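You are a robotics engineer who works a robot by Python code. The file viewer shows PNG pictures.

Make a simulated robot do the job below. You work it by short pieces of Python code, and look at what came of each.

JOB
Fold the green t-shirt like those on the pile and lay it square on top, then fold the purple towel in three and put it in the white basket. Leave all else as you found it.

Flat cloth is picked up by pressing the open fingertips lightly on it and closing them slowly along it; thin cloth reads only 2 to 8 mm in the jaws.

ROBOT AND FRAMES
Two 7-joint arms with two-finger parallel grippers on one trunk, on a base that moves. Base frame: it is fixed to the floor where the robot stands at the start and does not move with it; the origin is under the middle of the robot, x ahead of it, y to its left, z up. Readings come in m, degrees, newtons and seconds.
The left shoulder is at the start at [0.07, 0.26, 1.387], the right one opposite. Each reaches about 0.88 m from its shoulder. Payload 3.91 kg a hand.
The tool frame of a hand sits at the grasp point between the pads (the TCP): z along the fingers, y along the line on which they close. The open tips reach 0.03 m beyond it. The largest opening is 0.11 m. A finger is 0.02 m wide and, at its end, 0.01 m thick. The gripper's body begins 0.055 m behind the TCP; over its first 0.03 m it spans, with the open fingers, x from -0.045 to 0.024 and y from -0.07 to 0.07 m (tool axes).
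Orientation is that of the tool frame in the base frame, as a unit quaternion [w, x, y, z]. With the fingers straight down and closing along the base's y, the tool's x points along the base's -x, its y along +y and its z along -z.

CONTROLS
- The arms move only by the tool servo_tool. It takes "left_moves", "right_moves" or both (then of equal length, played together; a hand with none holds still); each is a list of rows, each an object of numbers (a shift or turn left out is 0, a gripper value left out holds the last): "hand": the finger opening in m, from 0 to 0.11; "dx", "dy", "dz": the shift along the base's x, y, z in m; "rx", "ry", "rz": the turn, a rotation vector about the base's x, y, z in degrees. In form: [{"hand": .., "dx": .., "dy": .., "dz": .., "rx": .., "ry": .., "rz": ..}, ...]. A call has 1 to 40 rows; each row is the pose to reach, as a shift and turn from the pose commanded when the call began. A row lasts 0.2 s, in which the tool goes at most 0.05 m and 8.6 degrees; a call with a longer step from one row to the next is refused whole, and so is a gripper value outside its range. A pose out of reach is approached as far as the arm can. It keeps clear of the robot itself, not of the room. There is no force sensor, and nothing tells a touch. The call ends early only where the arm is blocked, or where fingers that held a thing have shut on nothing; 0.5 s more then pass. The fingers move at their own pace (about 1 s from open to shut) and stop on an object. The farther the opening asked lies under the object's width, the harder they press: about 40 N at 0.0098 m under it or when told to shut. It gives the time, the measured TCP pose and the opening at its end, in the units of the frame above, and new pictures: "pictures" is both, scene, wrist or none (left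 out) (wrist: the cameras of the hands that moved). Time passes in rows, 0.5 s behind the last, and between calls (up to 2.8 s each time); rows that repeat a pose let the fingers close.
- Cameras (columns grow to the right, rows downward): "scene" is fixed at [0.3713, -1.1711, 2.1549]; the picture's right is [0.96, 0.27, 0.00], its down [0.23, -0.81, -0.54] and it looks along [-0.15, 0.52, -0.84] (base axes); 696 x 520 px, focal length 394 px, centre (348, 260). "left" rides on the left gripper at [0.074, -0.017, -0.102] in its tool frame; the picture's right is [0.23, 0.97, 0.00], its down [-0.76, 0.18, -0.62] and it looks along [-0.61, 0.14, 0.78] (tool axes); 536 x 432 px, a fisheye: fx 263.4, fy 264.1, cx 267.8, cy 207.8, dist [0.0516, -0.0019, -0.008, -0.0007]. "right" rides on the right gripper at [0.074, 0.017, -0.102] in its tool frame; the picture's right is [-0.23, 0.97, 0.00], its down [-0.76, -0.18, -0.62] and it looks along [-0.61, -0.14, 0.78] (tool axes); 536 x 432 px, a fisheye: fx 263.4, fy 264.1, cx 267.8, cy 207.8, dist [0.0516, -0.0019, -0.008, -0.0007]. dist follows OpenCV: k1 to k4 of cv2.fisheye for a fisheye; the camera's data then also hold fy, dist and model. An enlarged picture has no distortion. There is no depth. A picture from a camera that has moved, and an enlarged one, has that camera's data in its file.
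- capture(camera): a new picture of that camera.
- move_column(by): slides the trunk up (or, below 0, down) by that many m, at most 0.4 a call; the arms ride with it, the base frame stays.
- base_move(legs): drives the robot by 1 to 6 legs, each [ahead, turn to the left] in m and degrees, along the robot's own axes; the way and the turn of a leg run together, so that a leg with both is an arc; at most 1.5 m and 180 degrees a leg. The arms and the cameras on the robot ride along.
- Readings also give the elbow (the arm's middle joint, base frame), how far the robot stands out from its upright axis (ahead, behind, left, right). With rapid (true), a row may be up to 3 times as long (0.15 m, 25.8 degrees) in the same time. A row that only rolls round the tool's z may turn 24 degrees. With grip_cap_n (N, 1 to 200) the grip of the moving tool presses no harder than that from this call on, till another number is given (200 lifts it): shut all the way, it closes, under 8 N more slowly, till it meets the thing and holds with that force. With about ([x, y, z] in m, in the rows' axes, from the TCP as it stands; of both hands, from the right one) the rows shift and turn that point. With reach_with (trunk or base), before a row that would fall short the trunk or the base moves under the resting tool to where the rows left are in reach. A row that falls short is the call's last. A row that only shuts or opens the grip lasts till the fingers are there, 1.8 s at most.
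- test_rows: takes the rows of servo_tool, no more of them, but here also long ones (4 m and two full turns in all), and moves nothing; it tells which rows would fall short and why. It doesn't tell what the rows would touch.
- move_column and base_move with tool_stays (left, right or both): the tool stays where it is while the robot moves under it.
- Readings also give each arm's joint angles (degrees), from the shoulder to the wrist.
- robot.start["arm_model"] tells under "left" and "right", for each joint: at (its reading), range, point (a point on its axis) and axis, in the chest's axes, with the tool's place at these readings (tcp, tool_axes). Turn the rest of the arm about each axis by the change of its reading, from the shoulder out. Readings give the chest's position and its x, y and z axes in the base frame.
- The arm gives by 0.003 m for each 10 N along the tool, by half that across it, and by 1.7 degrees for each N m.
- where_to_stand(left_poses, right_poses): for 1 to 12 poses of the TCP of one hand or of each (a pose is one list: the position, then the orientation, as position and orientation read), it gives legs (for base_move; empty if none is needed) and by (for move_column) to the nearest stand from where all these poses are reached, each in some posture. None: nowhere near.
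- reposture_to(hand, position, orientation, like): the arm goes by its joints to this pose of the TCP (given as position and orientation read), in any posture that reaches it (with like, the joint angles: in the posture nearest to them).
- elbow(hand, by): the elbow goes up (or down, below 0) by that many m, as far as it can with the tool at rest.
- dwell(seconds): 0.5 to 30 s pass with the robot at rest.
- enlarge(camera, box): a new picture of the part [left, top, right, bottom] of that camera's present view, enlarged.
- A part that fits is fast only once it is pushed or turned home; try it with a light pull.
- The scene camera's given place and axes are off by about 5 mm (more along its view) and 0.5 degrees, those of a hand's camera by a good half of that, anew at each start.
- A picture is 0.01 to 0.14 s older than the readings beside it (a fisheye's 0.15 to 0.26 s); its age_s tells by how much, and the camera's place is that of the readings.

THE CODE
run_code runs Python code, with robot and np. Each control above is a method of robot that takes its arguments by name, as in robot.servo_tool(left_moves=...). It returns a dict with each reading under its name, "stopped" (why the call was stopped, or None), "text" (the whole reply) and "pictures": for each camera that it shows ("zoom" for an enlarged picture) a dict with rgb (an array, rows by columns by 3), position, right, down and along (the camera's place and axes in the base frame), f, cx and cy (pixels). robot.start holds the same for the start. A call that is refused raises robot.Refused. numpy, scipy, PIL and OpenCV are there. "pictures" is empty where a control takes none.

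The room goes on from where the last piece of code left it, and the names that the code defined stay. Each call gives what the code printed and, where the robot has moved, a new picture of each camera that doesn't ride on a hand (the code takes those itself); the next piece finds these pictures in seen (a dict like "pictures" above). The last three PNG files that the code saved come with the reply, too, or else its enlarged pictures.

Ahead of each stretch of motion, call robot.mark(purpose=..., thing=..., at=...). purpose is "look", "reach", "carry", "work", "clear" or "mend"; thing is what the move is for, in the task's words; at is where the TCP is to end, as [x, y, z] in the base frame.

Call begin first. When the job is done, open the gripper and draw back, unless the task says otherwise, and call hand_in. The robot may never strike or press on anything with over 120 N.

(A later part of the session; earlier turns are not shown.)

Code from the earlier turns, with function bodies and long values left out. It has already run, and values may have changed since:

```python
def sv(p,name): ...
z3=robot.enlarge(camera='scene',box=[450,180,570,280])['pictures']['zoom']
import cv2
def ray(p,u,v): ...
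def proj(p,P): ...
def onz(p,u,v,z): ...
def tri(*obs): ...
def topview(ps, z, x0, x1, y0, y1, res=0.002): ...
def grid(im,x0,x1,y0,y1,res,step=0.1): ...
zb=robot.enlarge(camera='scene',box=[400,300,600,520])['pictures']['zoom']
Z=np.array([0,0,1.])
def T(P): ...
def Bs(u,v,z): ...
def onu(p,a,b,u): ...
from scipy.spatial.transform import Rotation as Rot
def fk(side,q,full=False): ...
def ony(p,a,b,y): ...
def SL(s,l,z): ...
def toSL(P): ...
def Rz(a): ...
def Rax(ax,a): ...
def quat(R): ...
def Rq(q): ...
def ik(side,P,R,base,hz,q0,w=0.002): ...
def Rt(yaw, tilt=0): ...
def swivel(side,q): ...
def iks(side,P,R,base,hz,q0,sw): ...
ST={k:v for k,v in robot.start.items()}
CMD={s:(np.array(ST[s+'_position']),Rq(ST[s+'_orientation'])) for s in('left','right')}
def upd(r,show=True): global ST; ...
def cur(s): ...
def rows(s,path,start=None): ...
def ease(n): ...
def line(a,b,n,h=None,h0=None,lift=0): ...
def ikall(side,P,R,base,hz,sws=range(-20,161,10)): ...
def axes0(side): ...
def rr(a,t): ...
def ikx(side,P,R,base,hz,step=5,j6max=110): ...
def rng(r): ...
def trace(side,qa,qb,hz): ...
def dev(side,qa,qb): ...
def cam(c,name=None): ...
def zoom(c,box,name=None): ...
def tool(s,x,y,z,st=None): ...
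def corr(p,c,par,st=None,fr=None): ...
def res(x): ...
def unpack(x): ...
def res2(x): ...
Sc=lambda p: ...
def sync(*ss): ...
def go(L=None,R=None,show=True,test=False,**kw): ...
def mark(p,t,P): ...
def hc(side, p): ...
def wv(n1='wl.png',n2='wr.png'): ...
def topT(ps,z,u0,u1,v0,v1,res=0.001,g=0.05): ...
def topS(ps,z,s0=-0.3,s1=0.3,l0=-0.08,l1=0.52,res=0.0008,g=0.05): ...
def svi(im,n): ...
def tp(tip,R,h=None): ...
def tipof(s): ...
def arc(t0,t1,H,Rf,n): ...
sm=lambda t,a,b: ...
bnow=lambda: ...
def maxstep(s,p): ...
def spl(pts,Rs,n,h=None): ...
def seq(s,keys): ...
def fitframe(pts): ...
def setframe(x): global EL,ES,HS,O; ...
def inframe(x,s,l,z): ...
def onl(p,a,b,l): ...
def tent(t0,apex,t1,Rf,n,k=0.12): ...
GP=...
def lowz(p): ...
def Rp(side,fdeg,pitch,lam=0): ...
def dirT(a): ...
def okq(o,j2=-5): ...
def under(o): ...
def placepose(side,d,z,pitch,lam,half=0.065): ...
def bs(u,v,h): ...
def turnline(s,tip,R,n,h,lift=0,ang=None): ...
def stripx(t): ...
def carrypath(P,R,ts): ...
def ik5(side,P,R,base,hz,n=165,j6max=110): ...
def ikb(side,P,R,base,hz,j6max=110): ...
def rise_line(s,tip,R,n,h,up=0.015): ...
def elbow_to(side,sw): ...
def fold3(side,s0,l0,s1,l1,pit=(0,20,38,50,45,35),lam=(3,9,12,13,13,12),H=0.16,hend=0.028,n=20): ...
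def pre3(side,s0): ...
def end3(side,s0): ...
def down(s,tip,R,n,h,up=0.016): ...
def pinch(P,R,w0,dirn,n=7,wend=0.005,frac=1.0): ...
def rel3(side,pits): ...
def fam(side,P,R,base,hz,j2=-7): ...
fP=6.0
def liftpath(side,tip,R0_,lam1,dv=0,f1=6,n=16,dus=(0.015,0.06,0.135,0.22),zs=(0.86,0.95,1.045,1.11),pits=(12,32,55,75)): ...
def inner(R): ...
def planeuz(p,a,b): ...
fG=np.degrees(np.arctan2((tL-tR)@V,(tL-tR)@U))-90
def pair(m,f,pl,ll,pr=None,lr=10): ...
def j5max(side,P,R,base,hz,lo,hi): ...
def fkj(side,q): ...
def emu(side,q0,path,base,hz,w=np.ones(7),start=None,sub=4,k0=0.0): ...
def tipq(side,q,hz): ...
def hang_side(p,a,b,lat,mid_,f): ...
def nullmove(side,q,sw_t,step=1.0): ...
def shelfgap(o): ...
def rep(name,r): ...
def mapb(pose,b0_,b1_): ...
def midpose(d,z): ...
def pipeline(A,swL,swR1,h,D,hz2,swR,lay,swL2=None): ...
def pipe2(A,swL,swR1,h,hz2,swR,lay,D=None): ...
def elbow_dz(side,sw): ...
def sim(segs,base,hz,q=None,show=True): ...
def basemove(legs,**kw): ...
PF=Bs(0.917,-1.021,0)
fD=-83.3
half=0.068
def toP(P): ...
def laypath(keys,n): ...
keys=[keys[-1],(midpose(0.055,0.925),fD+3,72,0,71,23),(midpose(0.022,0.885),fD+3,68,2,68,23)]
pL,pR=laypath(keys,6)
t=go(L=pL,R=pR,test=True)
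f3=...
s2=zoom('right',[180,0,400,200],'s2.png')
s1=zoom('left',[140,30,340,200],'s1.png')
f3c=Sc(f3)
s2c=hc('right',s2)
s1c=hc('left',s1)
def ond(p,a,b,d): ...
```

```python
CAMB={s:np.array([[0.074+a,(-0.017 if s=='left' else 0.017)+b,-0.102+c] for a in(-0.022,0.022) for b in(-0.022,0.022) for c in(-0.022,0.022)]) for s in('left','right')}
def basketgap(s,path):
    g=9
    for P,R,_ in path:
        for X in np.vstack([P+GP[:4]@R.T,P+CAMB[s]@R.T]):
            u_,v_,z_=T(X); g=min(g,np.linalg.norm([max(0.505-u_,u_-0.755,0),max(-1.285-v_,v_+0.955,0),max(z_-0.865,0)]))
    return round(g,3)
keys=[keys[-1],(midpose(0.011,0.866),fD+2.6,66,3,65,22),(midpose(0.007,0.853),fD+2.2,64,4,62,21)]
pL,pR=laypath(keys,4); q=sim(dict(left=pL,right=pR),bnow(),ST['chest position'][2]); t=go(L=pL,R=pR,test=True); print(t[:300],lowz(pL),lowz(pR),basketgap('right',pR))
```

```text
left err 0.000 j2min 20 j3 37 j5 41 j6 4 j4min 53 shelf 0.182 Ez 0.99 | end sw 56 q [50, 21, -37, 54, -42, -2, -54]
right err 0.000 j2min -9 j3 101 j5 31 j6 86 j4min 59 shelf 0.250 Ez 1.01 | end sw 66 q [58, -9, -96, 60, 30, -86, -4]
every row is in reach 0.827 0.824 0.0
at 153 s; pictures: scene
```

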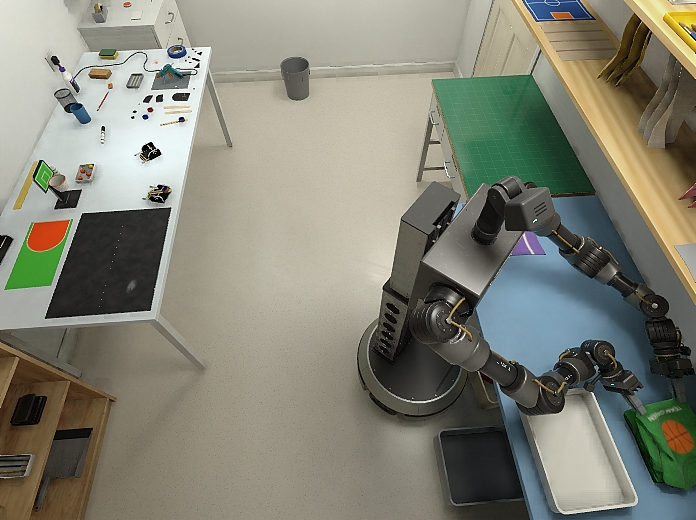

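```python
zbc=Sc(zb); print('rim',[T(onz(zbc,*q_,0.862))[:2] for q_ in[(397,228),(410,220),(555,207),(568,220),(673,470),(500,506)]])
P,R,_=pR[-1]; print(np.array([T(X) for X in P+CAMB['right']@R.T]).round(3))
print('now',basketgap('right',[(*CMD['right'],None)]))
k_now=keys[0]
for p,lr,zf in[(55,21,0.853),(50,21,0.853),(55,15,0.853),(48,26,0.853),(58,21,0.858)]:
    ks=[k_now,(midpose(0.011,0.868),fD+2.6,66,3,(68+p)/2-2,(23+lr)/2),(midpose(0.007,zf),fD+2.2,62,4,p,lr)]
    l_,r_=laypath(ks,5); q=sim(dict(right=r_),bnow(),ST['chest position'][2]); print(p,lr,zf,go(L=l_,R=r_,test=True)[:130],basketgap('right',r_))
```

```text
rim [array([ 0.5039, -0.9703]), array([ 0.5247, -0.9614]), array([ 0.727 , -0.9602]), array([ 0.7375, -0.9784]), array([ 0.7423, -1.2691]), array([ 0.5247, -1.2879])]
[[ 0.737 -0.941  0.916]
 [ 0.756 -0.975  0.897]
 [ 0.735 -0.92   0.877]
 [ 0.754 -0.955  0.858]
 [ 0.698 -0.958  0.909]
 [ 0.717 -0.993  0.889]
 [ 0.696 -0.938  0.87 ]
 [ 0.715 -0.972  0.851]]
now 0.008
right err 0.000 j2min -7 j3 99 j5 31 j6 86 j4min 62 shelf 0.234 Ez 1.00 | end sw 57 q [55, -8, -86, 63, 27, -84, -7]
55 21 0.853 every row is in reach 0.0
right err 0.000 j2min -7 j3 98 j5 30 j6 86 j4min 64 shelf 0.221 Ez 0.99 | end sw 51 q [53, -7, -79, 65, 25, -84, -10]
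50 21 0.853 every row is in reach 0.002
right err 0.000 j2min -12 j3 98 j5 30 j6 87 j4min 55 shelf 0.225 Ez 1.01 | end sw 55 q [56, -12, -85, 56, 26, -88, -7]
55 15 0.853 every row is in reach 0.003
right err 0.000 j2min -5 j3 98 j5 30 j6 86 j4min 65 shelf 0.226 Ez 0.98 | end sw 49 q [51, -4, -76, 70, 24, -80, -10]
48 26 0.853 every row is in reach 0.0
right err 0.000 j2min -8 j3 100 j5 31 j6 86 j4min 62 shelf 0.239 Ez 1.01 | end sw 61 q [57, -8, -90, 62, 29, -86, -6]
58 21 0.858 every row is in reach 0.0
at 153 s; pictures: scene
```

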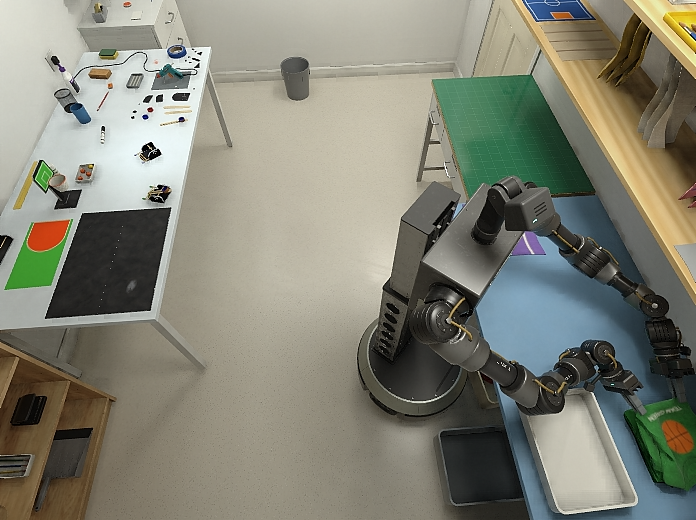

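```python
best=None
for p,lr,zf in[(50,20,0.858),(46,20,0.857),(42,20,0.856),(38,20,0.856)]:
    ks=[k_now,(midpose(0.013,0.875),fD+2.6,65,3,(68+p)/2-4,(23+lr)/2),(midpose(0.007,zf),fD+2.2,58,4,p,lr)]
    l_,r_=laypath(ks,6); q=sim(dict(left=l_,right=r_),bnow(),ST['chest position'][2]); t=go(L=l_,R=r_,test=True); g=basketgap('right',r_); print(p,lr,zf,t[:130],g,maxstep('right',r_))
    if best is None and 'every row' in t and g>=0.01: best=(l_,r_,ks)
if best:
    pL,pR,ks=best; go(L=pL,R=pR)
    f3=zoom('scene',[606,385,696,500],'f3.png'); s2=zoom('right',[180,0,400,200],'s2.png'); s1=zoom('left',[140,30,340,200],'s1.png')
```

```text
left err 0.000 j2min 20 j3 38 j5 46 j6 7 j4min 53 shelf 0.165 Ez 0.99 | end sw 58 q [53, 21, -39, 54, -46, -7, -51]
right err 0.000 j2min -7 j3 96 j5 30 j6 86 j4min 64 shelf 0.211 Ez 1.00 | end sw 51 q [54, -8, -79, 64, 25, -85, -10]
50 20 0.858 every row is in reach 0.008 (np.float64(0.005), np.float64(5.7))
left err 0.000 j2min 20 j3 38 j5 46 j6 7 j4min 53 shelf 0.165 Ez 0.99 | end sw 58 q [53, 21, -39, 53, -46, -7, -51]
right err 0.000 j2min -8 j3 95 j5 29 j6 86 j4min 65 shelf 0.202 Ez 0.99 | end sw 46 q [52, -8, -73, 65, 24, -85, -12]
46 20 0.857 every row is in reach 0.012 (np.float64(0.005), np.float64(6.7))
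left err 0.000 j2min 20 j3 38 j5 46 j6 7 j4min 53 shelf 0.165 Ez 0.99 | end sw 58 q [53, 21, -39, 53, -46, -7, -51]
right err 0.000 j2min -8 j3 93 j5 29 j6 86 j4min 65 shelf 0.194 Ez 0.98 | end sw 40 q [50, -8, -67, 66, 22, -84, -14]
42 20 0.856 every row is in reach 0.013 (np.float64(0.005), np.float64(7.7))
left err 0.000 j2min 20 j3 38 j5 46 j6 7 j4min 53 shelf 0.165 Ez 0.99 | end sw 58 q [53, 21, -39, 53, -46, -7, -51]
right err 0.000 j2min -9 j3 92 j5 29 j6 86 j4min 66 shelf 0.185 Ez 0.98 | end sw 35 q [49, -9, -61, 66, 20, -84, -16]
38 20 0.856 every row is in reach 0.014 (np.float64(0.005), np.float64(8.5))
left SL [ 0.3925 -0.0385  0.8734] T [ 0.9837 -0.9916  0.8734] w 0.0067 q [53.2, 20.7, -38.8, 54.1, -46.1, -7.6, -50.7] elbow [ 0.8428 -0.5751  1.014 ]
right SL [0.417  0.1081 0.8768] T [ 0.8376 -1.0192  0.8768] w 0.0046 q [52.0, -7.7, -72.9, 65.6, 23.6, -84.8, -11.6] elbow [ 0.4666 -0.984   0.99  ]
base [0.5038, -0.4543, -21.9] [ 0.3149 -0.6009] chest z 1.2105 t 154.6
at 155 s; pictures: scene, f3.png, s2.png, s1.png
```

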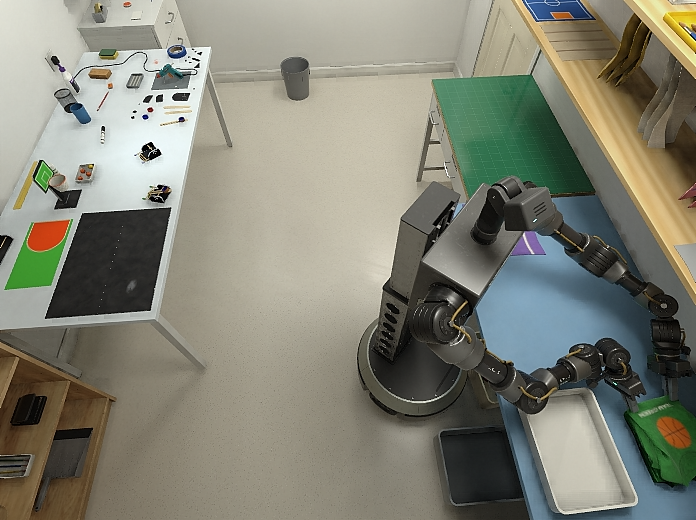

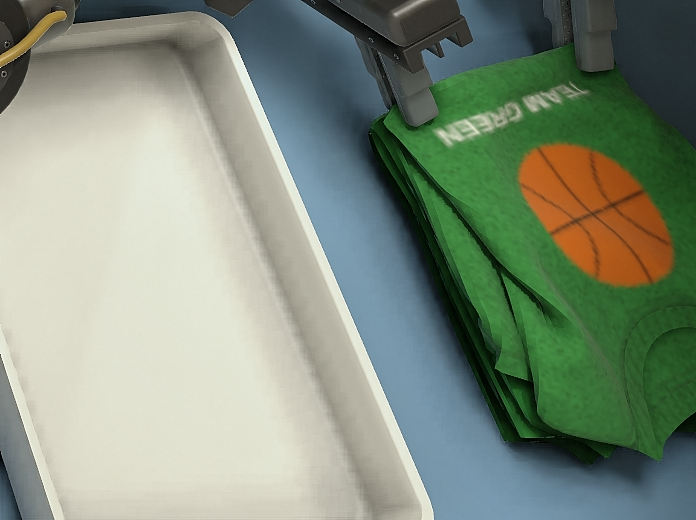

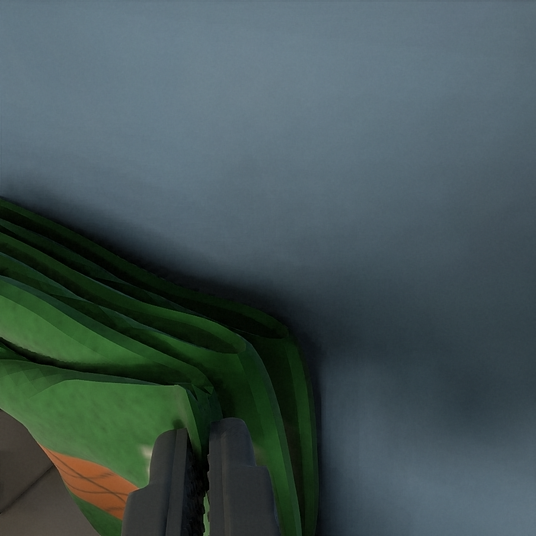

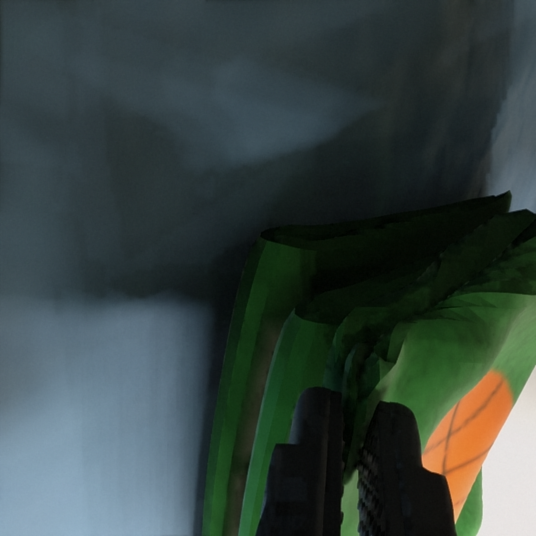

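```python
upd(ST)
for s in ('left','right'):
    print(s,'tip',toP(tipof(s)),T(tipof(s)),'z axis',CMD[s][1][:,2],'y',CMD[s][1][:,1], CMD[s][1][:,2]@dirT(fD))
print(fD,fG,fP,half)
pl=cam('left','l.png');pr=cam('right','r.png');ps=cam('scene','s.png')
print(GP,CAMB)
```

```text
left SL [ 0.3925 -0.0385  0.8734] T [ 0.9837 -0.9916  0.8734] w 0.0067 q [53.2, 20.7, -38.8, 54.1, -46.1, -7.6, -50.7] elbow [ 0.8428 -0.5751  1.014 ]
right SL [0.417  0.1081 0.8768] T [ 0.8376 -1.0192  0.8768] w 0.0046 q [52.0, -7.7, -72.9, 65.6, 23.6, -84.8, -11.6] elbow [ 0.4666 -0.984   0.99  ]
base [0.5038, -0.4543, -21.9] [ 0.3149 -0.6009] chest z 1.2105 t 154.6
left tip [0.0044 0.0679 0.857 ] [ 0.985  -1.0174  0.857 ] z axis [ 0.3048 -0.7923 -0.5286] y [ 0.2303 -0.4773  0.848 ] 0.8442649048817372
right tip [ 0.0096 -0.0679  0.857 ] [ 0.8506 -1.0385  0.857 ] z axis [ 0.6018 -0.4602 -0.6528] y [-0.3018  0.6257 -0.7193] 0.6832375608161708
-83.3 9.446320814468464 6.0 0.068
[[-0.045 -0.07  -0.055]
 [-0.045  0.07  -0.055]
 [ 0.024 -0.07  -0.055]
 [ 0.024  0.07  -0.055]
 [ 0.054 -0.04  -0.122]
 [ 0.054 -0.04  -0.082]
 [ 0.054  0.04  -0.122]
 [ 0.054  0.04  -0.082]
 [ 0.094 -0.04  -0.122]
 [ 0.094 -0.04  -0.082]
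 [ 0.094  0.04  -0.122]
 [ 0.094  0.04  -0.082]] {'left': array([[ 0.052, -0.039, -0.124],
       [ 0.052, -0.039, -0.08 ],
       [ 0.052,  0.005, -0.124],
       [ 0.052,  0.005, -0.08 ],
       [ 0.096, -0.039, -0.124],
       [ 0.096, -0.039, -0.08 ],
       [ 0.096,  0.005, -0.124],
       [ 0.096,  0.005, -0.08 ]]), 'right': array([[ 0.052, -0.005, -0.124],
       [ 0.052, -0.005, -0.08 ],
       [ 0.052,  0.039, -0.124],
       [ 0.052,  0.039, -0.08 ],
       [ 0.096, -0.005, -0.124],
       [ 0.096, -0.005, -0.08 ],
       [ 0.096,  0.039, -0.124],
       [ 0.096,  0.039, -0.08 ]])}
at 155 s; pictures: l.png, r.png, s.png
```

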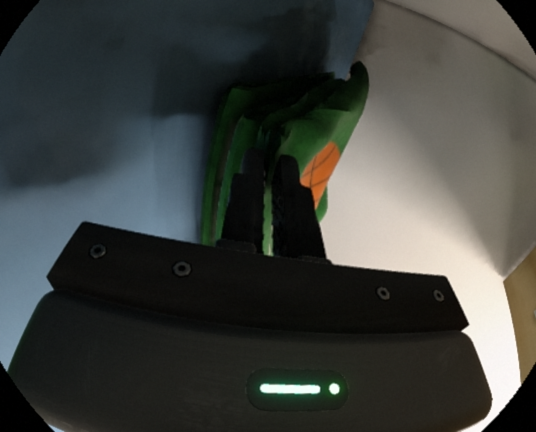

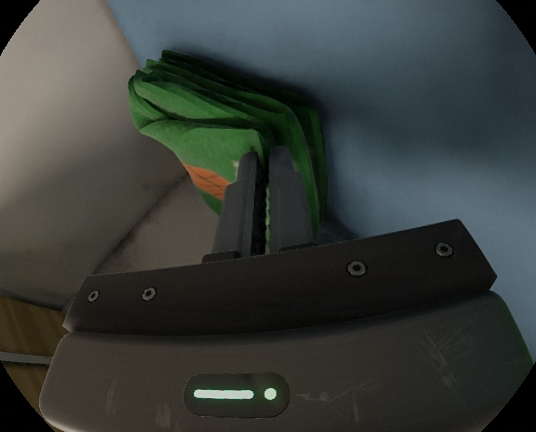

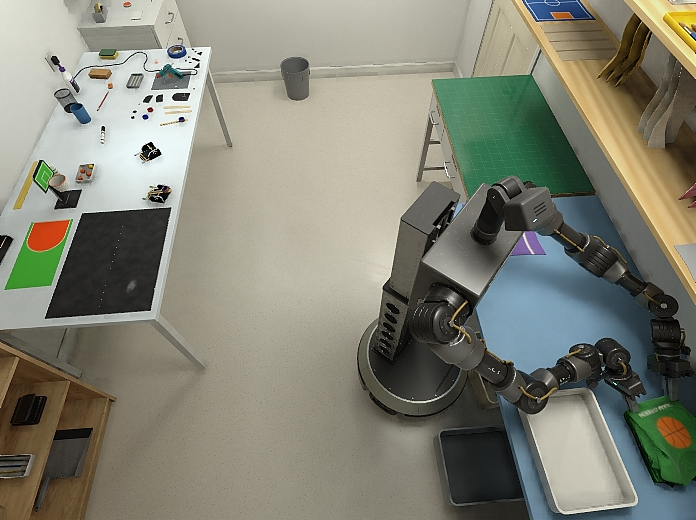

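```python
z=zoom('scene',[596,360,696,500],'z.png')
def relpath(s,back,up,lam,pitch,w):
    R0_=CMD[s][1]; t0=tipof(s); f=fD+2.2-fG+fP
    R1=Rp(s,f,pitch,lam)
    return t0,R0_,R1
f=fD+2.2-fG+fP
print(np.degrees(Rot.from_matrix(Rp('left',f,58,4)@CMD['left'][1].T).magnitude()),np.degrees(Rot.from_matrix(Rp('right',f,46,20)@CMD['right'][1].T).magnitude()))
b=bnow();hz=ST['chest position'][2]
D=dirT(fD)
for lam,pit,dd,dz in [(20,46,-0.03,0.012),(24,46,-0.03,0.015),(26,46,-0.035,0.02)]:
    L=seq('left',[(tipof('left'),CMD['left'][1],1,0.022),(tipof('left')+D*dd+Z*dz,CMD['left'][1],3,0.022)])
    R=seq('right',[(tipof('right'),CMD['right'][1],1,0.022),(tipof('right')+D*dd+Z*dz,Rp('right',f,pit,lam),3,0.022)])
    sim(dict(left=L,right=R),b,hz); print(basketgap('right',R),go(L,R,test=True)[:300])
```

```text
0.0 0.0
left err 0.000 j2min 20 j3 38 j5 48 j6 9 j4min 53 shelf 0.164 Ez 1.01 | end sw 57 q [50, 25, -36, 63, -49, -10, -47]
right err 0.000 j2min -9 j3 76 j5 25 j6 89 j4min 64 shelf 0.194 Ez 0.99 | end sw 48 q [53, -9, -76, 68, 25, -89, -10]
0.013 every row is in reach
left err 0.000 j2min 20 j3 38 j5 49 j6 9 j4min 53 shelf 0.164 Ez 1.01 | end sw 57 q [50, 25, -36, 64, -49, -10, -46]
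right err 0.000 j2min -8 j3 76 j5 25 j6 86 j4min 64 shelf 0.200 Ez 0.99 | end sw 48 q [52, -7, -76, 72, 25, -87, -11]
0.013 every row is in reach
left err 0.000 j2min 20 j3 38 j5 49 j6 10 j4min 53 shelf 0.164 Ez 1.01 | end sw 57 q [50, 26, -36, 65, -50, -10, -45]
right err 0.000 j2min -8 j3 77 j5 25 j6 86 j4min 64 shelf 0.201 Ez 0.99 | end sw 49 q [52, -6, -77, 75, 26, -87, -11]
0.013 every row is in reach
at 155 s; pictures: scene, z.png
```

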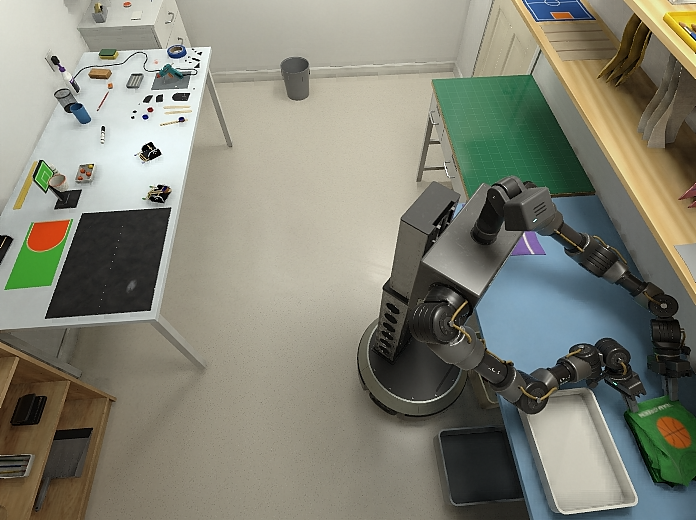

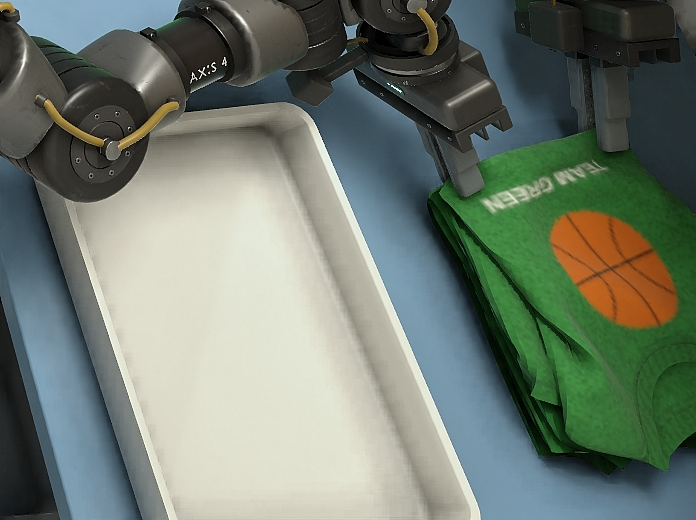

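```python
tl,tr=tipof('left'),tipof('right'); RL,RR=CMD['left'][1],CMD['right'][1]
L=seq('left',[(tl+Z*0.001,RL,1,0.02),(tl+D*-0.036+Z*0.016,RL,4,0.02),(tl+D*-0.06+Z*0.05,Rp('left',f,52,4),2,0.03),(tl+D*-0.075+Z*0.09,Rp('left',f,46,4),2,0.03)])
R=seq('right',[(tr+Z*0.001,RR,1,0.02),(tr+D*-0.036+Z*0.018,Rp('right',f,46,25),4,0.02),(tr+D*-0.055+Z*0.05,Rp('right',f,46,30),2,0.03),(tr+D*-0.065+Z*0.09,Rp('right',f,46,34),2,0.03)])
L[0]=(CMD['left'][0],RL,0.02); R[0]=(CMD['right'][0],RR,0.02)
sim(dict(left=L,right=R),b,hz); print([basketgap('right',[x]) for x in R],go(L,R,test=True)[:300],maxstep('left',L),maxstep('right',R))
```

```text
left err 0.000 j2min 20 j3 38 j5 70 j6 18 j4min 53 shelf 0.057 Ez 1.00 | end sw 60 q [60, 30, -36, 74, -71, -19, -27]
right err 0.000 j2min -8 j3 78 j5 27 j6 91 j4min 64 shelf 0.165 Ez 0.99 | end sw 52 q [56, -3, -77, 88, 27, -91, -12]
[np.float64(0.013), np.float64(0.016), np.float64(0.019), np.float64(0.021), np.float64(0.025), np.float64(0.038), np.float64(0.05), np.float64(0.067), np.float64(0.083)] every row is in reach (np.float64(0.022), np.float64(3.0)) (np.float64(0.02), np.float64(2.5))
at 155 s; pictures: scene
```

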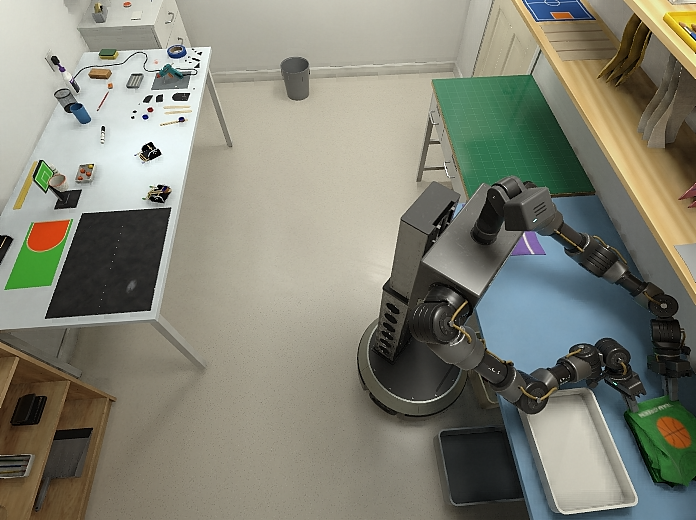

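```python
L=seq('left',[(tl+Z*0.001,RL,1,0.02),(tl+D*-0.036+Z*0.016,RL,4,0.02),(tl+D*-0.06+Z*0.05,RL,2,0.03),(tl+D*-0.075+Z*0.08,RL,2,0.03)])
L[0]=(CMD['left'][0],RL,0.02)
sim(dict(left=L,right=R),b,hz)
mark('clear','green t-shirt',R[-1][0])
r=go(L,R)
z=zoom('scene',[596,370,696,500],'z.png'); wl,wr=zoom('left',[130,20,410,250],'wl.png'),zoom('right',[130,20,410,250],'wr.png')
```

```text
left err 0.000 j2min 20 j3 38 j5 57 j6 13 j4min 53 shelf 0.114 Ez 1.00 | end sw 56 q [50, 33, -32, 79, -58, -14, -35]
right err 0.000 j2min -8 j3 78 j5 27 j6 91 j4min 64 shelf 0.165 Ez 0.99 | end sw 52 q [56, -3, -77, 88, 27, -91, -12]
left SL [ 0.3181 -0.0317  0.9521] T [ 0.9753 -0.9173  0.9521] w 0.0296 q [49.7, 32.7, -32.1, 80.1, -57.0, -13.8, -34.2] elbow [ 0.8663 -0.4943  1.019 ]
right SL [0.3563 0.12   0.9636] T [ 0.8245 -0.9587  0.9636] w 0.0296 q [55.7, -2.9, -77.2, 88.7, 26.2, -91.1, -11.1] elbow [ 0.4582 -1.0182  1.004 ]
base [0.5038, -0.4543, -21.9] [ 0.3149 -0.6009] chest z 1.2105 t 157.3
at 157 s; pictures: scene, z.png, wl.png, wr.png
```

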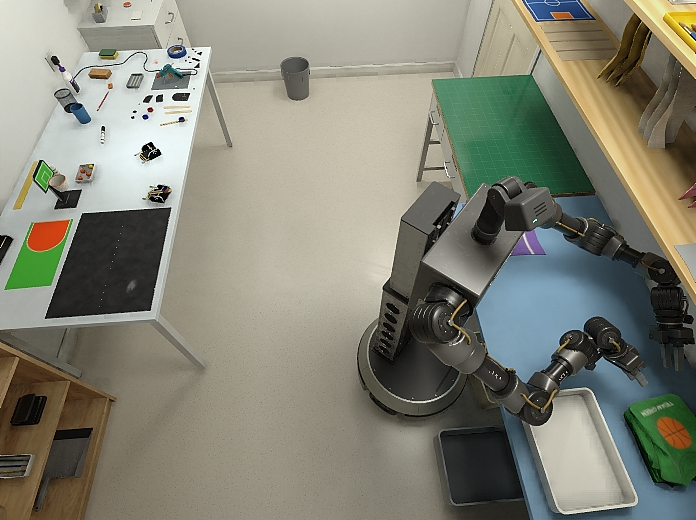

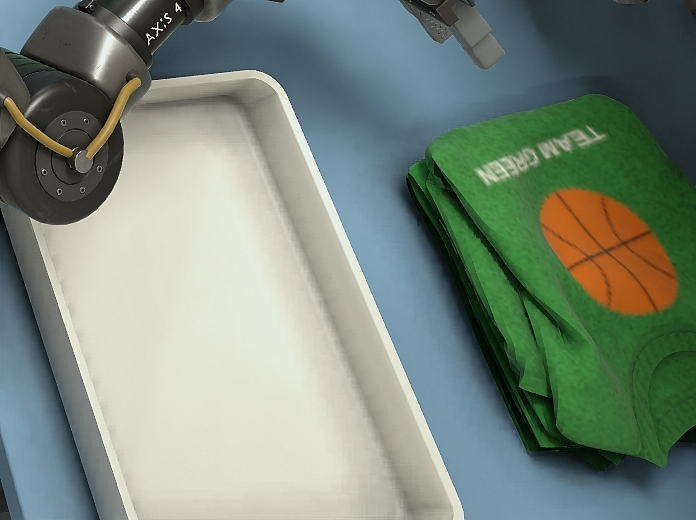

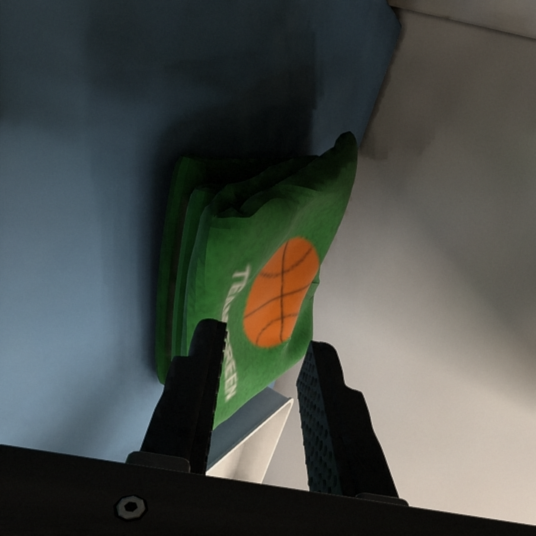

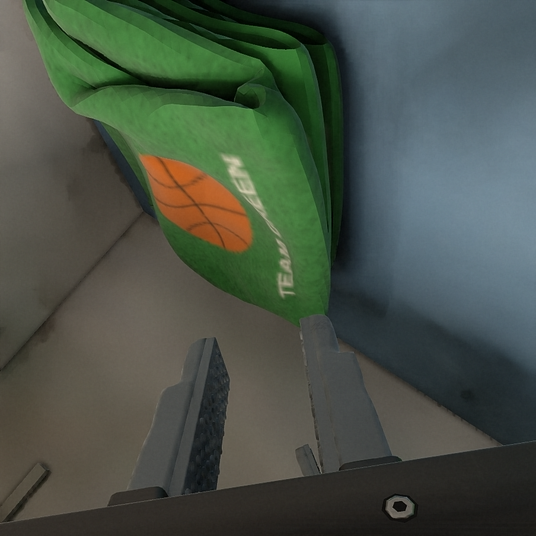

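```python
wl=zoom('left',[190,60,330,200]); wr=zoom('right',[100,0,300,200]); zs=zoom('scene',[616,385,696,495])
from PIL import Image
def up(p,k,name,g=1.0):
    im=np.rot90(p['rgb'],k).astype(float)/255; im=(np.clip(im*g,0,1)**0.75*255).astype(np.uint8); Image.fromarray(im).resize((im.shape[1]*3//2,im.shape[0]*3//2),Image.LANCZOS).save(name)
up(wl,1,'a.png',1.6); up(wr,-1,'b.png',1.2); up(zs,0,'c.png')
print(wl['rgb'].shape,wr['rgb'].shape,zs['rgb'].shape)
```

```text
(536, 536, 3) (536, 536, 3) (520, 696, 3)
at 157 s; pictures: a.png, b.png, c.png
```

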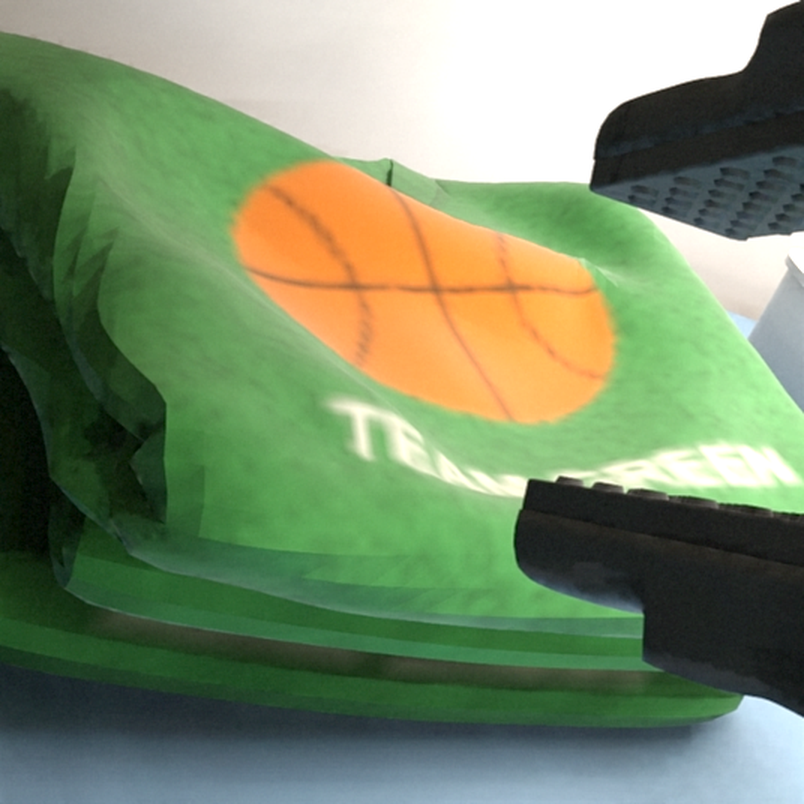

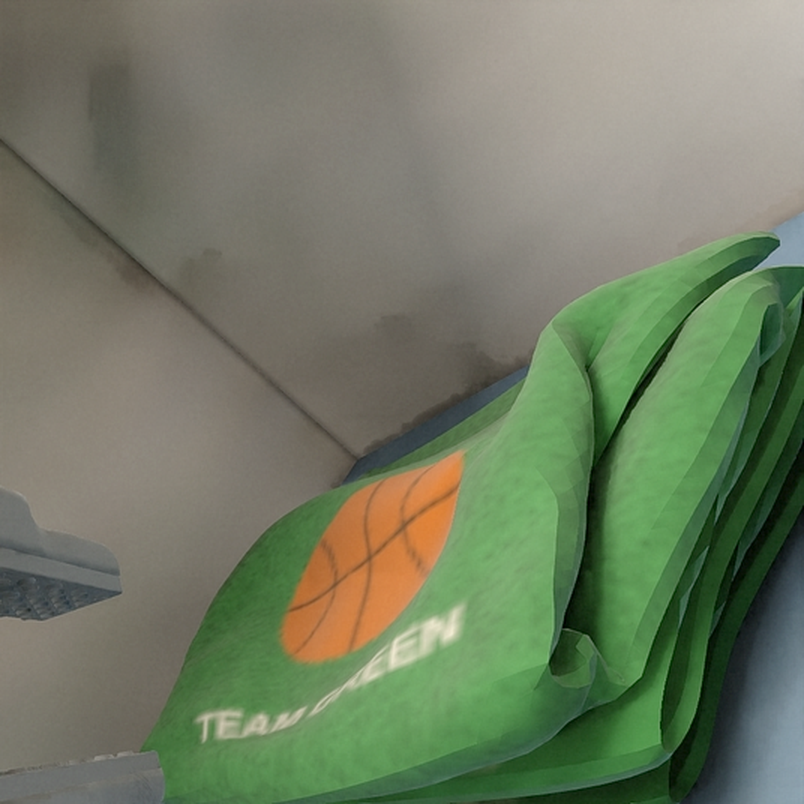

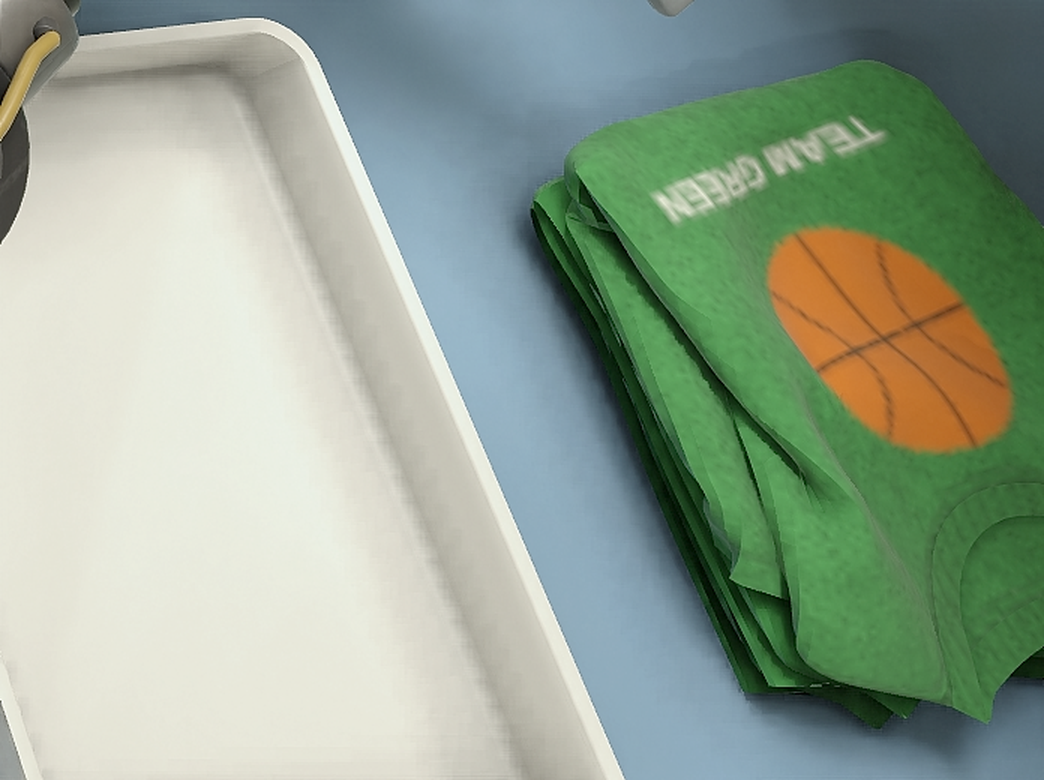

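```python
HL,HR,SS=hc('left',wl),hc('right',wr),Sc(zs)
A_=lambda x,y:(HL,535-y/1.5,x/1.5)
B_=lambda x,y:(HR,y/1.5,535-x/1.5)
C_=lambda x,y:(SS,x/1.5,y/1.5)
for nm,obs in dict(ball=[A_(436,290),B_(368,555),C_(886,337)],ballfar=[A_(246,270),B_(283,610),C_(962,304)],ballnear=[B_(461,485),C_(818,372)],ballbot=[A_(512,420),B_(352,650),C_(797,236)],T=[A_(338,405),B_(198,715),C_(884,134)],N=[A_(790,455),B_(463,605),C_(677,222)],collar=[A_(390,160),C_(1003,485)]).items():
    X,e=tri(*obs); print(nm,toP(X).round(3),np.round(e,4))
pl=cam('left','l.png');pr=cam('right','r.png')
wl2=zoom('left',[200,30,360,190]); up(wl2,1,'a.png',1.6)
wr2=zoom('right',[90,0,310,120]); up(wr2,-1,'b.png',1.2)
```

```text
ball [0.094 0.006 0.862] [0.0021 0.0024 0.0026]
ballfar [0.088 0.052 0.858] [0.0019 0.0024 0.0029]
ballnear [ 0.098 -0.039  0.872] [0. 0.]
ballbot [ 0.049 -0.001  0.856] [0.0015 0.0017 0.0022]
T [0.019 0.053 0.869] [0.0015 0.0023 0.0023]
N [ 0.033 -0.063  0.872] [0.0011 0.0008 0.0006]
collar [0.151 0.009 0.871] [0.001 0.001]
at 157 s; pictures: r.png, a.png, b.png
```

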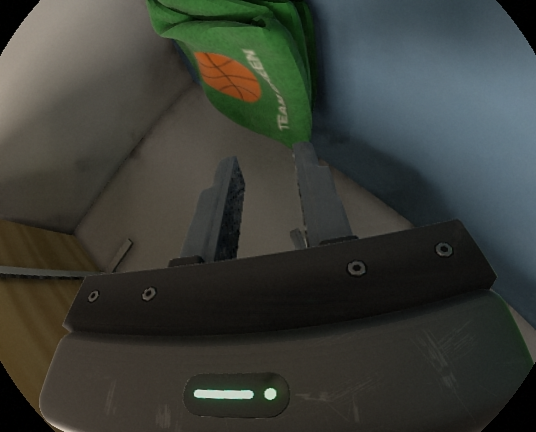

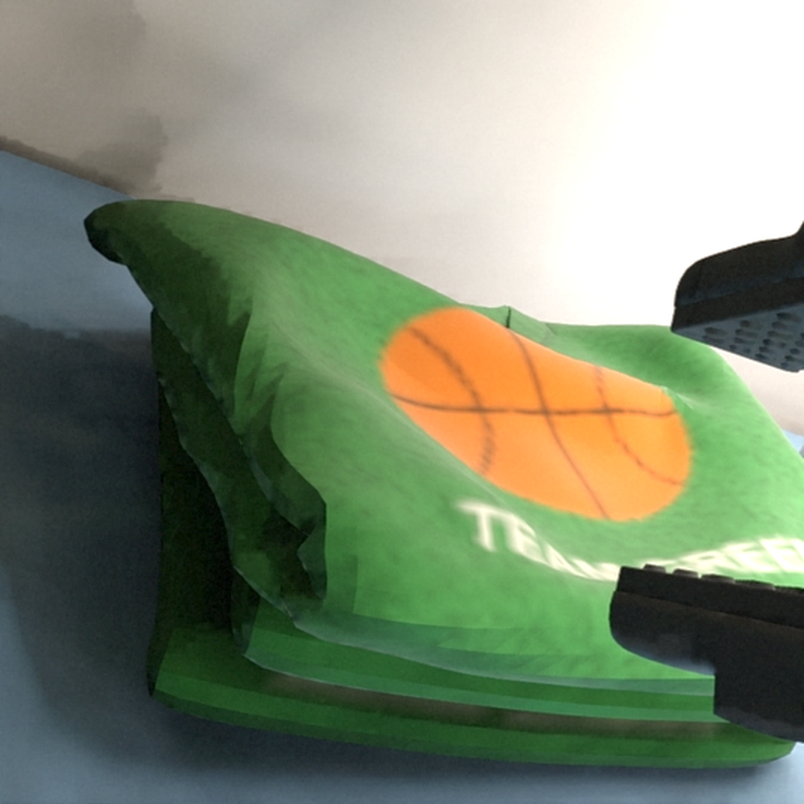

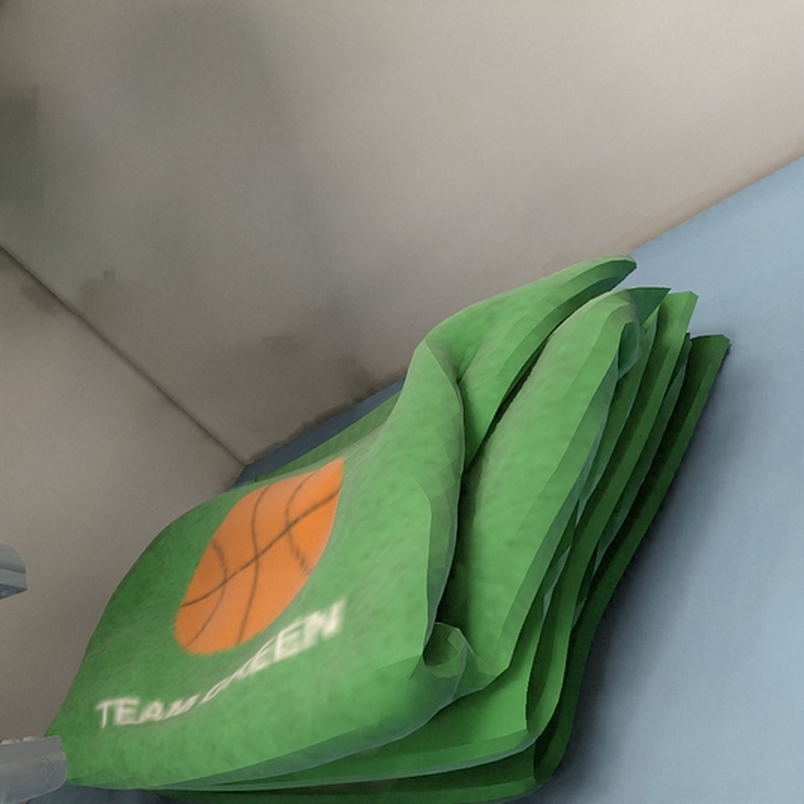

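```python
HL2,HR2=hc('left',wl2),hc('right',wr2)
A2=lambda x,y:(HL2,535-y/1.5,x/1.5)
B2=lambda x,y:(HR2,y/1.5,535-x/1.5)
print('left cam',toP(HL2['position']),'right',toP(HR2['position']))
for nm,o in dict(fartip=A2(88,225),fartop=A2(150,200),farmid=A2(230,330),foldc=A2(325,560),pilecorner=A2(150,690),pilecorner2=A2(245,650),pileedge=A2(153,315)).items():
    print(nm,[toP(onz(*o,z_)).round(3).tolist() for z_ in (0.81,0.83,0.85,0.865,0.88,0.895)])
for nm,obs in dict(bump=[B2(428,340),C_(850,500)],crease=[B2(462,378),C_(808,497)],sh=[B2(634,262),C_(805,660)],hemc=[B2(668,290),C_(783,598)],hem2=[B2(632,372),C_(730,578)],fold=[B2(425,660),C_(578,175)]).items():
    X,e=tri(*obs); print(nm,toP(X).round(3),np.round(e,4))
print(wr2['rgb'].shape)
im=topT([SS],0.865,0.78,1.06,-1.3,-0.97,res=0.0005,g=0.05)
im=np.array(im) if not isinstance(im,np.ndarray) else im
for a,bb in [((0,-0.089),(0,0.089)),((0,0.089),(0.222,0.089)),((0.222,0.089),(0.222,-0.089)),((0.222,-0.089),(0,-0.089))]:
    pts=[]
    for d_,l_ in (a,bb):
        t=T(PF+dirT(fD)*d_+dirT(fD+90)*l_); pts.append((int((-0.97-t[1])/0.0005),int((1.06-t[0])/0.0005)))
    cv2.line(im,pts[0],pts[1],(255,0,0),1)
svi(im,'t.png')
```

```text
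left cam [-0.1866  0.1531  0.9877] right [-0.1186 -0.2008  0.9825]
fartip [[0.265, 0.111, 0.81], [0.214, 0.116, 0.83], [0.163, 0.12, 0.85], [0.125, 0.124, 0.865], [0.087, 0.127, 0.88], [0.049, 0.131, 0.895]]
fartop [[0.31, 0.09, 0.81], [0.254, 0.098, 0.83], [0.199, 0.105, 0.85], [0.157, 0.11, 0.865], [0.115, 0.115, 0.88], [0.073, 0.12, 0.895]]
farmid [[0.208, 0.069, 0.81], [0.164, 0.079, 0.83], [0.119, 0.088, 0.85], [0.086, 0.095, 0.865], [0.053, 0.102, 0.88], [0.019, 0.109, 0.895]]
foldc [[0.077, 0.056, 0.81], [0.047, 0.067, 0.83], [0.017, 0.078, 0.85], [-0.005, 0.086, 0.865], [-0.027, 0.094, 0.88], [-0.049, 0.102, 0.895]]
pilecorner [[0.02, 0.099, 0.81], [-0.003, 0.105, 0.83], [-0.027, 0.111, 0.85], [-0.044, 0.115, 0.865], [-0.062, 0.12, 0.88], [-0.079, 0.125, 0.895]]
pilecorner2 [[0.036, 0.079, 0.81], [0.011, 0.087, 0.83], [-0.014, 0.096, 0.85], [-0.033, 0.102, 0.865], [-0.052, 0.108, 0.88], [-0.071, 0.114, 0.895]]
pileedge [[0.204, 0.093, 0.81], [0.16, 0.099, 0.83], [0.116, 0.106, 0.85], [0.083, 0.111, 0.865], [0.05, 0.116, 0.88], [0.017, 0.122, 0.895]]
bump [ 0.144 -0.065  0.884] [0.0003 0.0003]
crease [ 0.14  -0.067  0.867] [0.0016 0.0016]
sh [ 0.195 -0.094  0.849] [0.0005 0.0005]
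hemc [ 0.173 -0.097  0.849] [0.0063 0.0063]
hem2 [ 0.163 -0.089  0.828] [0.0024 0.0024]
fold [ 0.006 -0.09   0.868] [0. 0.]
(536, 536, 3)
at 157 s; pictures: t.png
```

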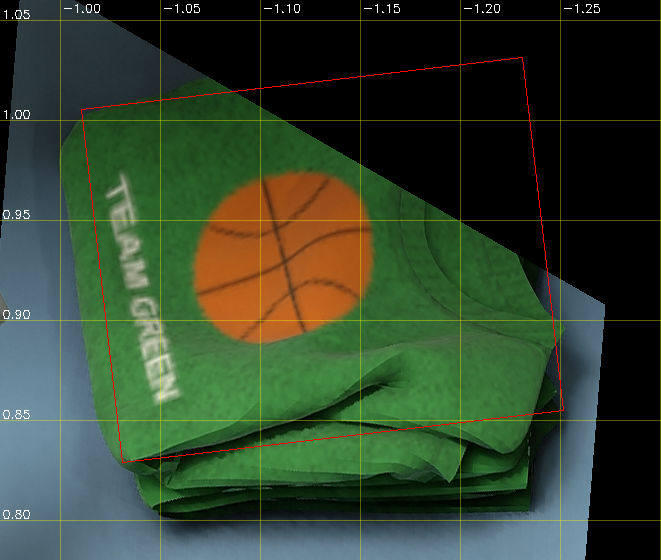

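```python
vc=-0.26; hw=0.095
keys=[('npinch',0.54,0.803,6),('napex',0.63,0.885,-8),('nend',0.715,0.825,-20),('fpinch',0.82,0.803,-6),('fend',0.645,0.83,35),('grip',0.64,0.803,10),('lift',0.62,1.0,0)]
for ub in (0.08,0.14,0.2):
  for hz_ in (1.30,1.36,1.42):
    print(ub,hz_,end=' | ')
    for nm,u_,z_,pit in keys:
        P,R,_=tp(Bs(u_,vc+hw,z_),Rp('left',0,pit,0))
        print(nm,fam('left',P,R,bs(ub,vc,0),hz_),end=' ')
    print()
print([swivel(s,ST[s+'_joint angles']) for s in ('left','right')])
```

```text
0.08 1.3 | npinch [[-3, 20], [98, 148]] napex [[119, 155]] nend none fpinch none fend [[-2, 149]] grip [[3, 6], [85, 151]] lift [[118, 158]] 
0.08 1.36 | npinch [[-1, 9], [82, 145]] napex [[115, 154]] nend none fpinch none fend [[-5, 143]] grip [[0, 148]] lift [[114, 156]] 
0.08 1.42 | npinch [[-6, 142]] napex [[28, 49], [112, 154]] nend none fpinch none fend [[-5, 140]] grip [[2, 148]] lift [[109, 154]] 
0.14 1.3 | npinch [[-6, 16], [103, 147]] napex [[112, 153]] nend none fpinch none fend [[36, 46], [97, 149]] grip [[-1, 25], [93, 149]] lift [[116, 159]] 
0.14 1.36 | npinch [[-6, 24], [88, 143]] napex [[107, 151]] nend none fpinch none fend [[-8, 143]] grip [[-2, 24], [65, 145]] lift [[113, 155]] 
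0.14 1.42 | npinch [[-9, 140]] napex [[0, 5], [101, 149]] nend none fpinch none fend [[-11, 139]] grip [[-4, 143]] lift [[108, 152]] 
0.2 1.3 | npinch [[0, 7], [108, 144]] napex [[109, 152]] nend [[135, 156]] fpinch [[65, 65]] fend [[26, 76], [133, 142]] grip [[-4, 31], [100, 148]] lift [[115, 160]] 
0.2 1.36 | npinch [[-12, 34], [94, 140]] napex [[105, 149]] nend none fpinch none fend [[-14, 141]] grip [[1, 13], [81, 143]] lift [[113, 156]] 
0.2 1.42 | npinch [[-7, 20], [60, 135]] napex [[98, 147]] nend none fpinch none fend [[-16, 136]] grip [[-8, 141]] lift [[109, 153]] 
[np.float64(56.97917678639198), np.float64(52.337390916626184)]
at 157 s; pictures: none, as the robot has not moved
```

```python
pics={k:v for k,v in globals().items() if isinstance(v,dict) and 'rgb' in v}
for k,v in pics.items():
    try:
        uv=proj(v,np.array([Bs(0.68,-0.26,0.808)]))[0]; h_,w_=v['rgb'].shape[:2]
        if 0<uv[0]<w_ and 0<uv[1]<h_ and (Bs(0.68,-0.26,0.808)-v['position'])@np.array(v['along'])>0:
            c=v['rgb'][int(uv[1]),int(uv[0])]
            print(k,round(v['f']),uv.round(),c,np.round(T(v['position']),2))
    except Exception as e: print(k,e)
print(robot.start['pictures'].keys())
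```

```text
sc 394 [502. 228.] [125 101 160] [-0.06 -1.23  2.15]
z3 2047 [308. 250.] [145 117 185] [-0.06 -1.23  2.15]
L0 263 [181. 241.] [50 38 53] [ 0.44 -0.11  1.06]
R0 263 [487. 192.] [141 109 158] [ 0.29 -0.47  1.12]
S0 394 [502. 228.] [127 102 161] [-0.06 -1.23  2.15]
zl 297 [367. 416.] [61 46 65] [ 0.44 -0.11  1.06]
zr 220 [294. 454.] [131 101 148] [ 0.29 -0.47  1.12]
ze 787 [309. 176.] [144 114 184] [-0.06 -1.23  2.15]
zi 640 [596. 354.] [143 114 184] [-0.06 -1.23  2.15]
L1 263 [436. 206.] [164 127 190] [ 0.53 -0.48  1.03]
R1 263 [400. 327.] [44 39 33] [ 0.46 -0.79  1.03]
L2 263 [461. 156.] [149 114 175] [ 0.6  -0.48  1.03]
R2 263 [428. 312.] [29 27 24] [ 0.53 -0.79  1.03]
e3 263 [453. 355.] [45 40 35] [ 0.54 -0.83  0.94]
f1 263 [532. 235.] [165 136 181] [ 0.55 -0.61  0.97]
f2 263 [426. 318.] [43 39 34] [ 0.54 -0.8   1.01]
f2c 263 [470. 345.] [41 41 42] [ 0.55 -0.81  0.91]
e3c 263 [452. 355.] [46 42 36] [ 0.53 -0.82  0.94]
j3 263 [310. 386.] [27 28 25] [ 0.91 -0.86  0.96]
m2 263 [ 10. 299.] [157 133 163] [ 0.82 -0.75  0.94]
ps 394 [502. 228.] [113 110 103] [-0.06 -1.23  2.15]
dict_keys(['scene', 'right', 'left'])
at 157 s; pictures: none, as the robot has not moved
```

```python
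def Sc0(p):
    try: return Sc(p)
    except Exception as e: print(e); return p
im=topT([Sc0(z3)],0.808,0.45,0.92,-0.5,-0.03,res=0.0006); svi(np.array(im),'t.png'); sv(z3,'z.png')
```

```text
at 157 s; pictures: t.png, z.png
```

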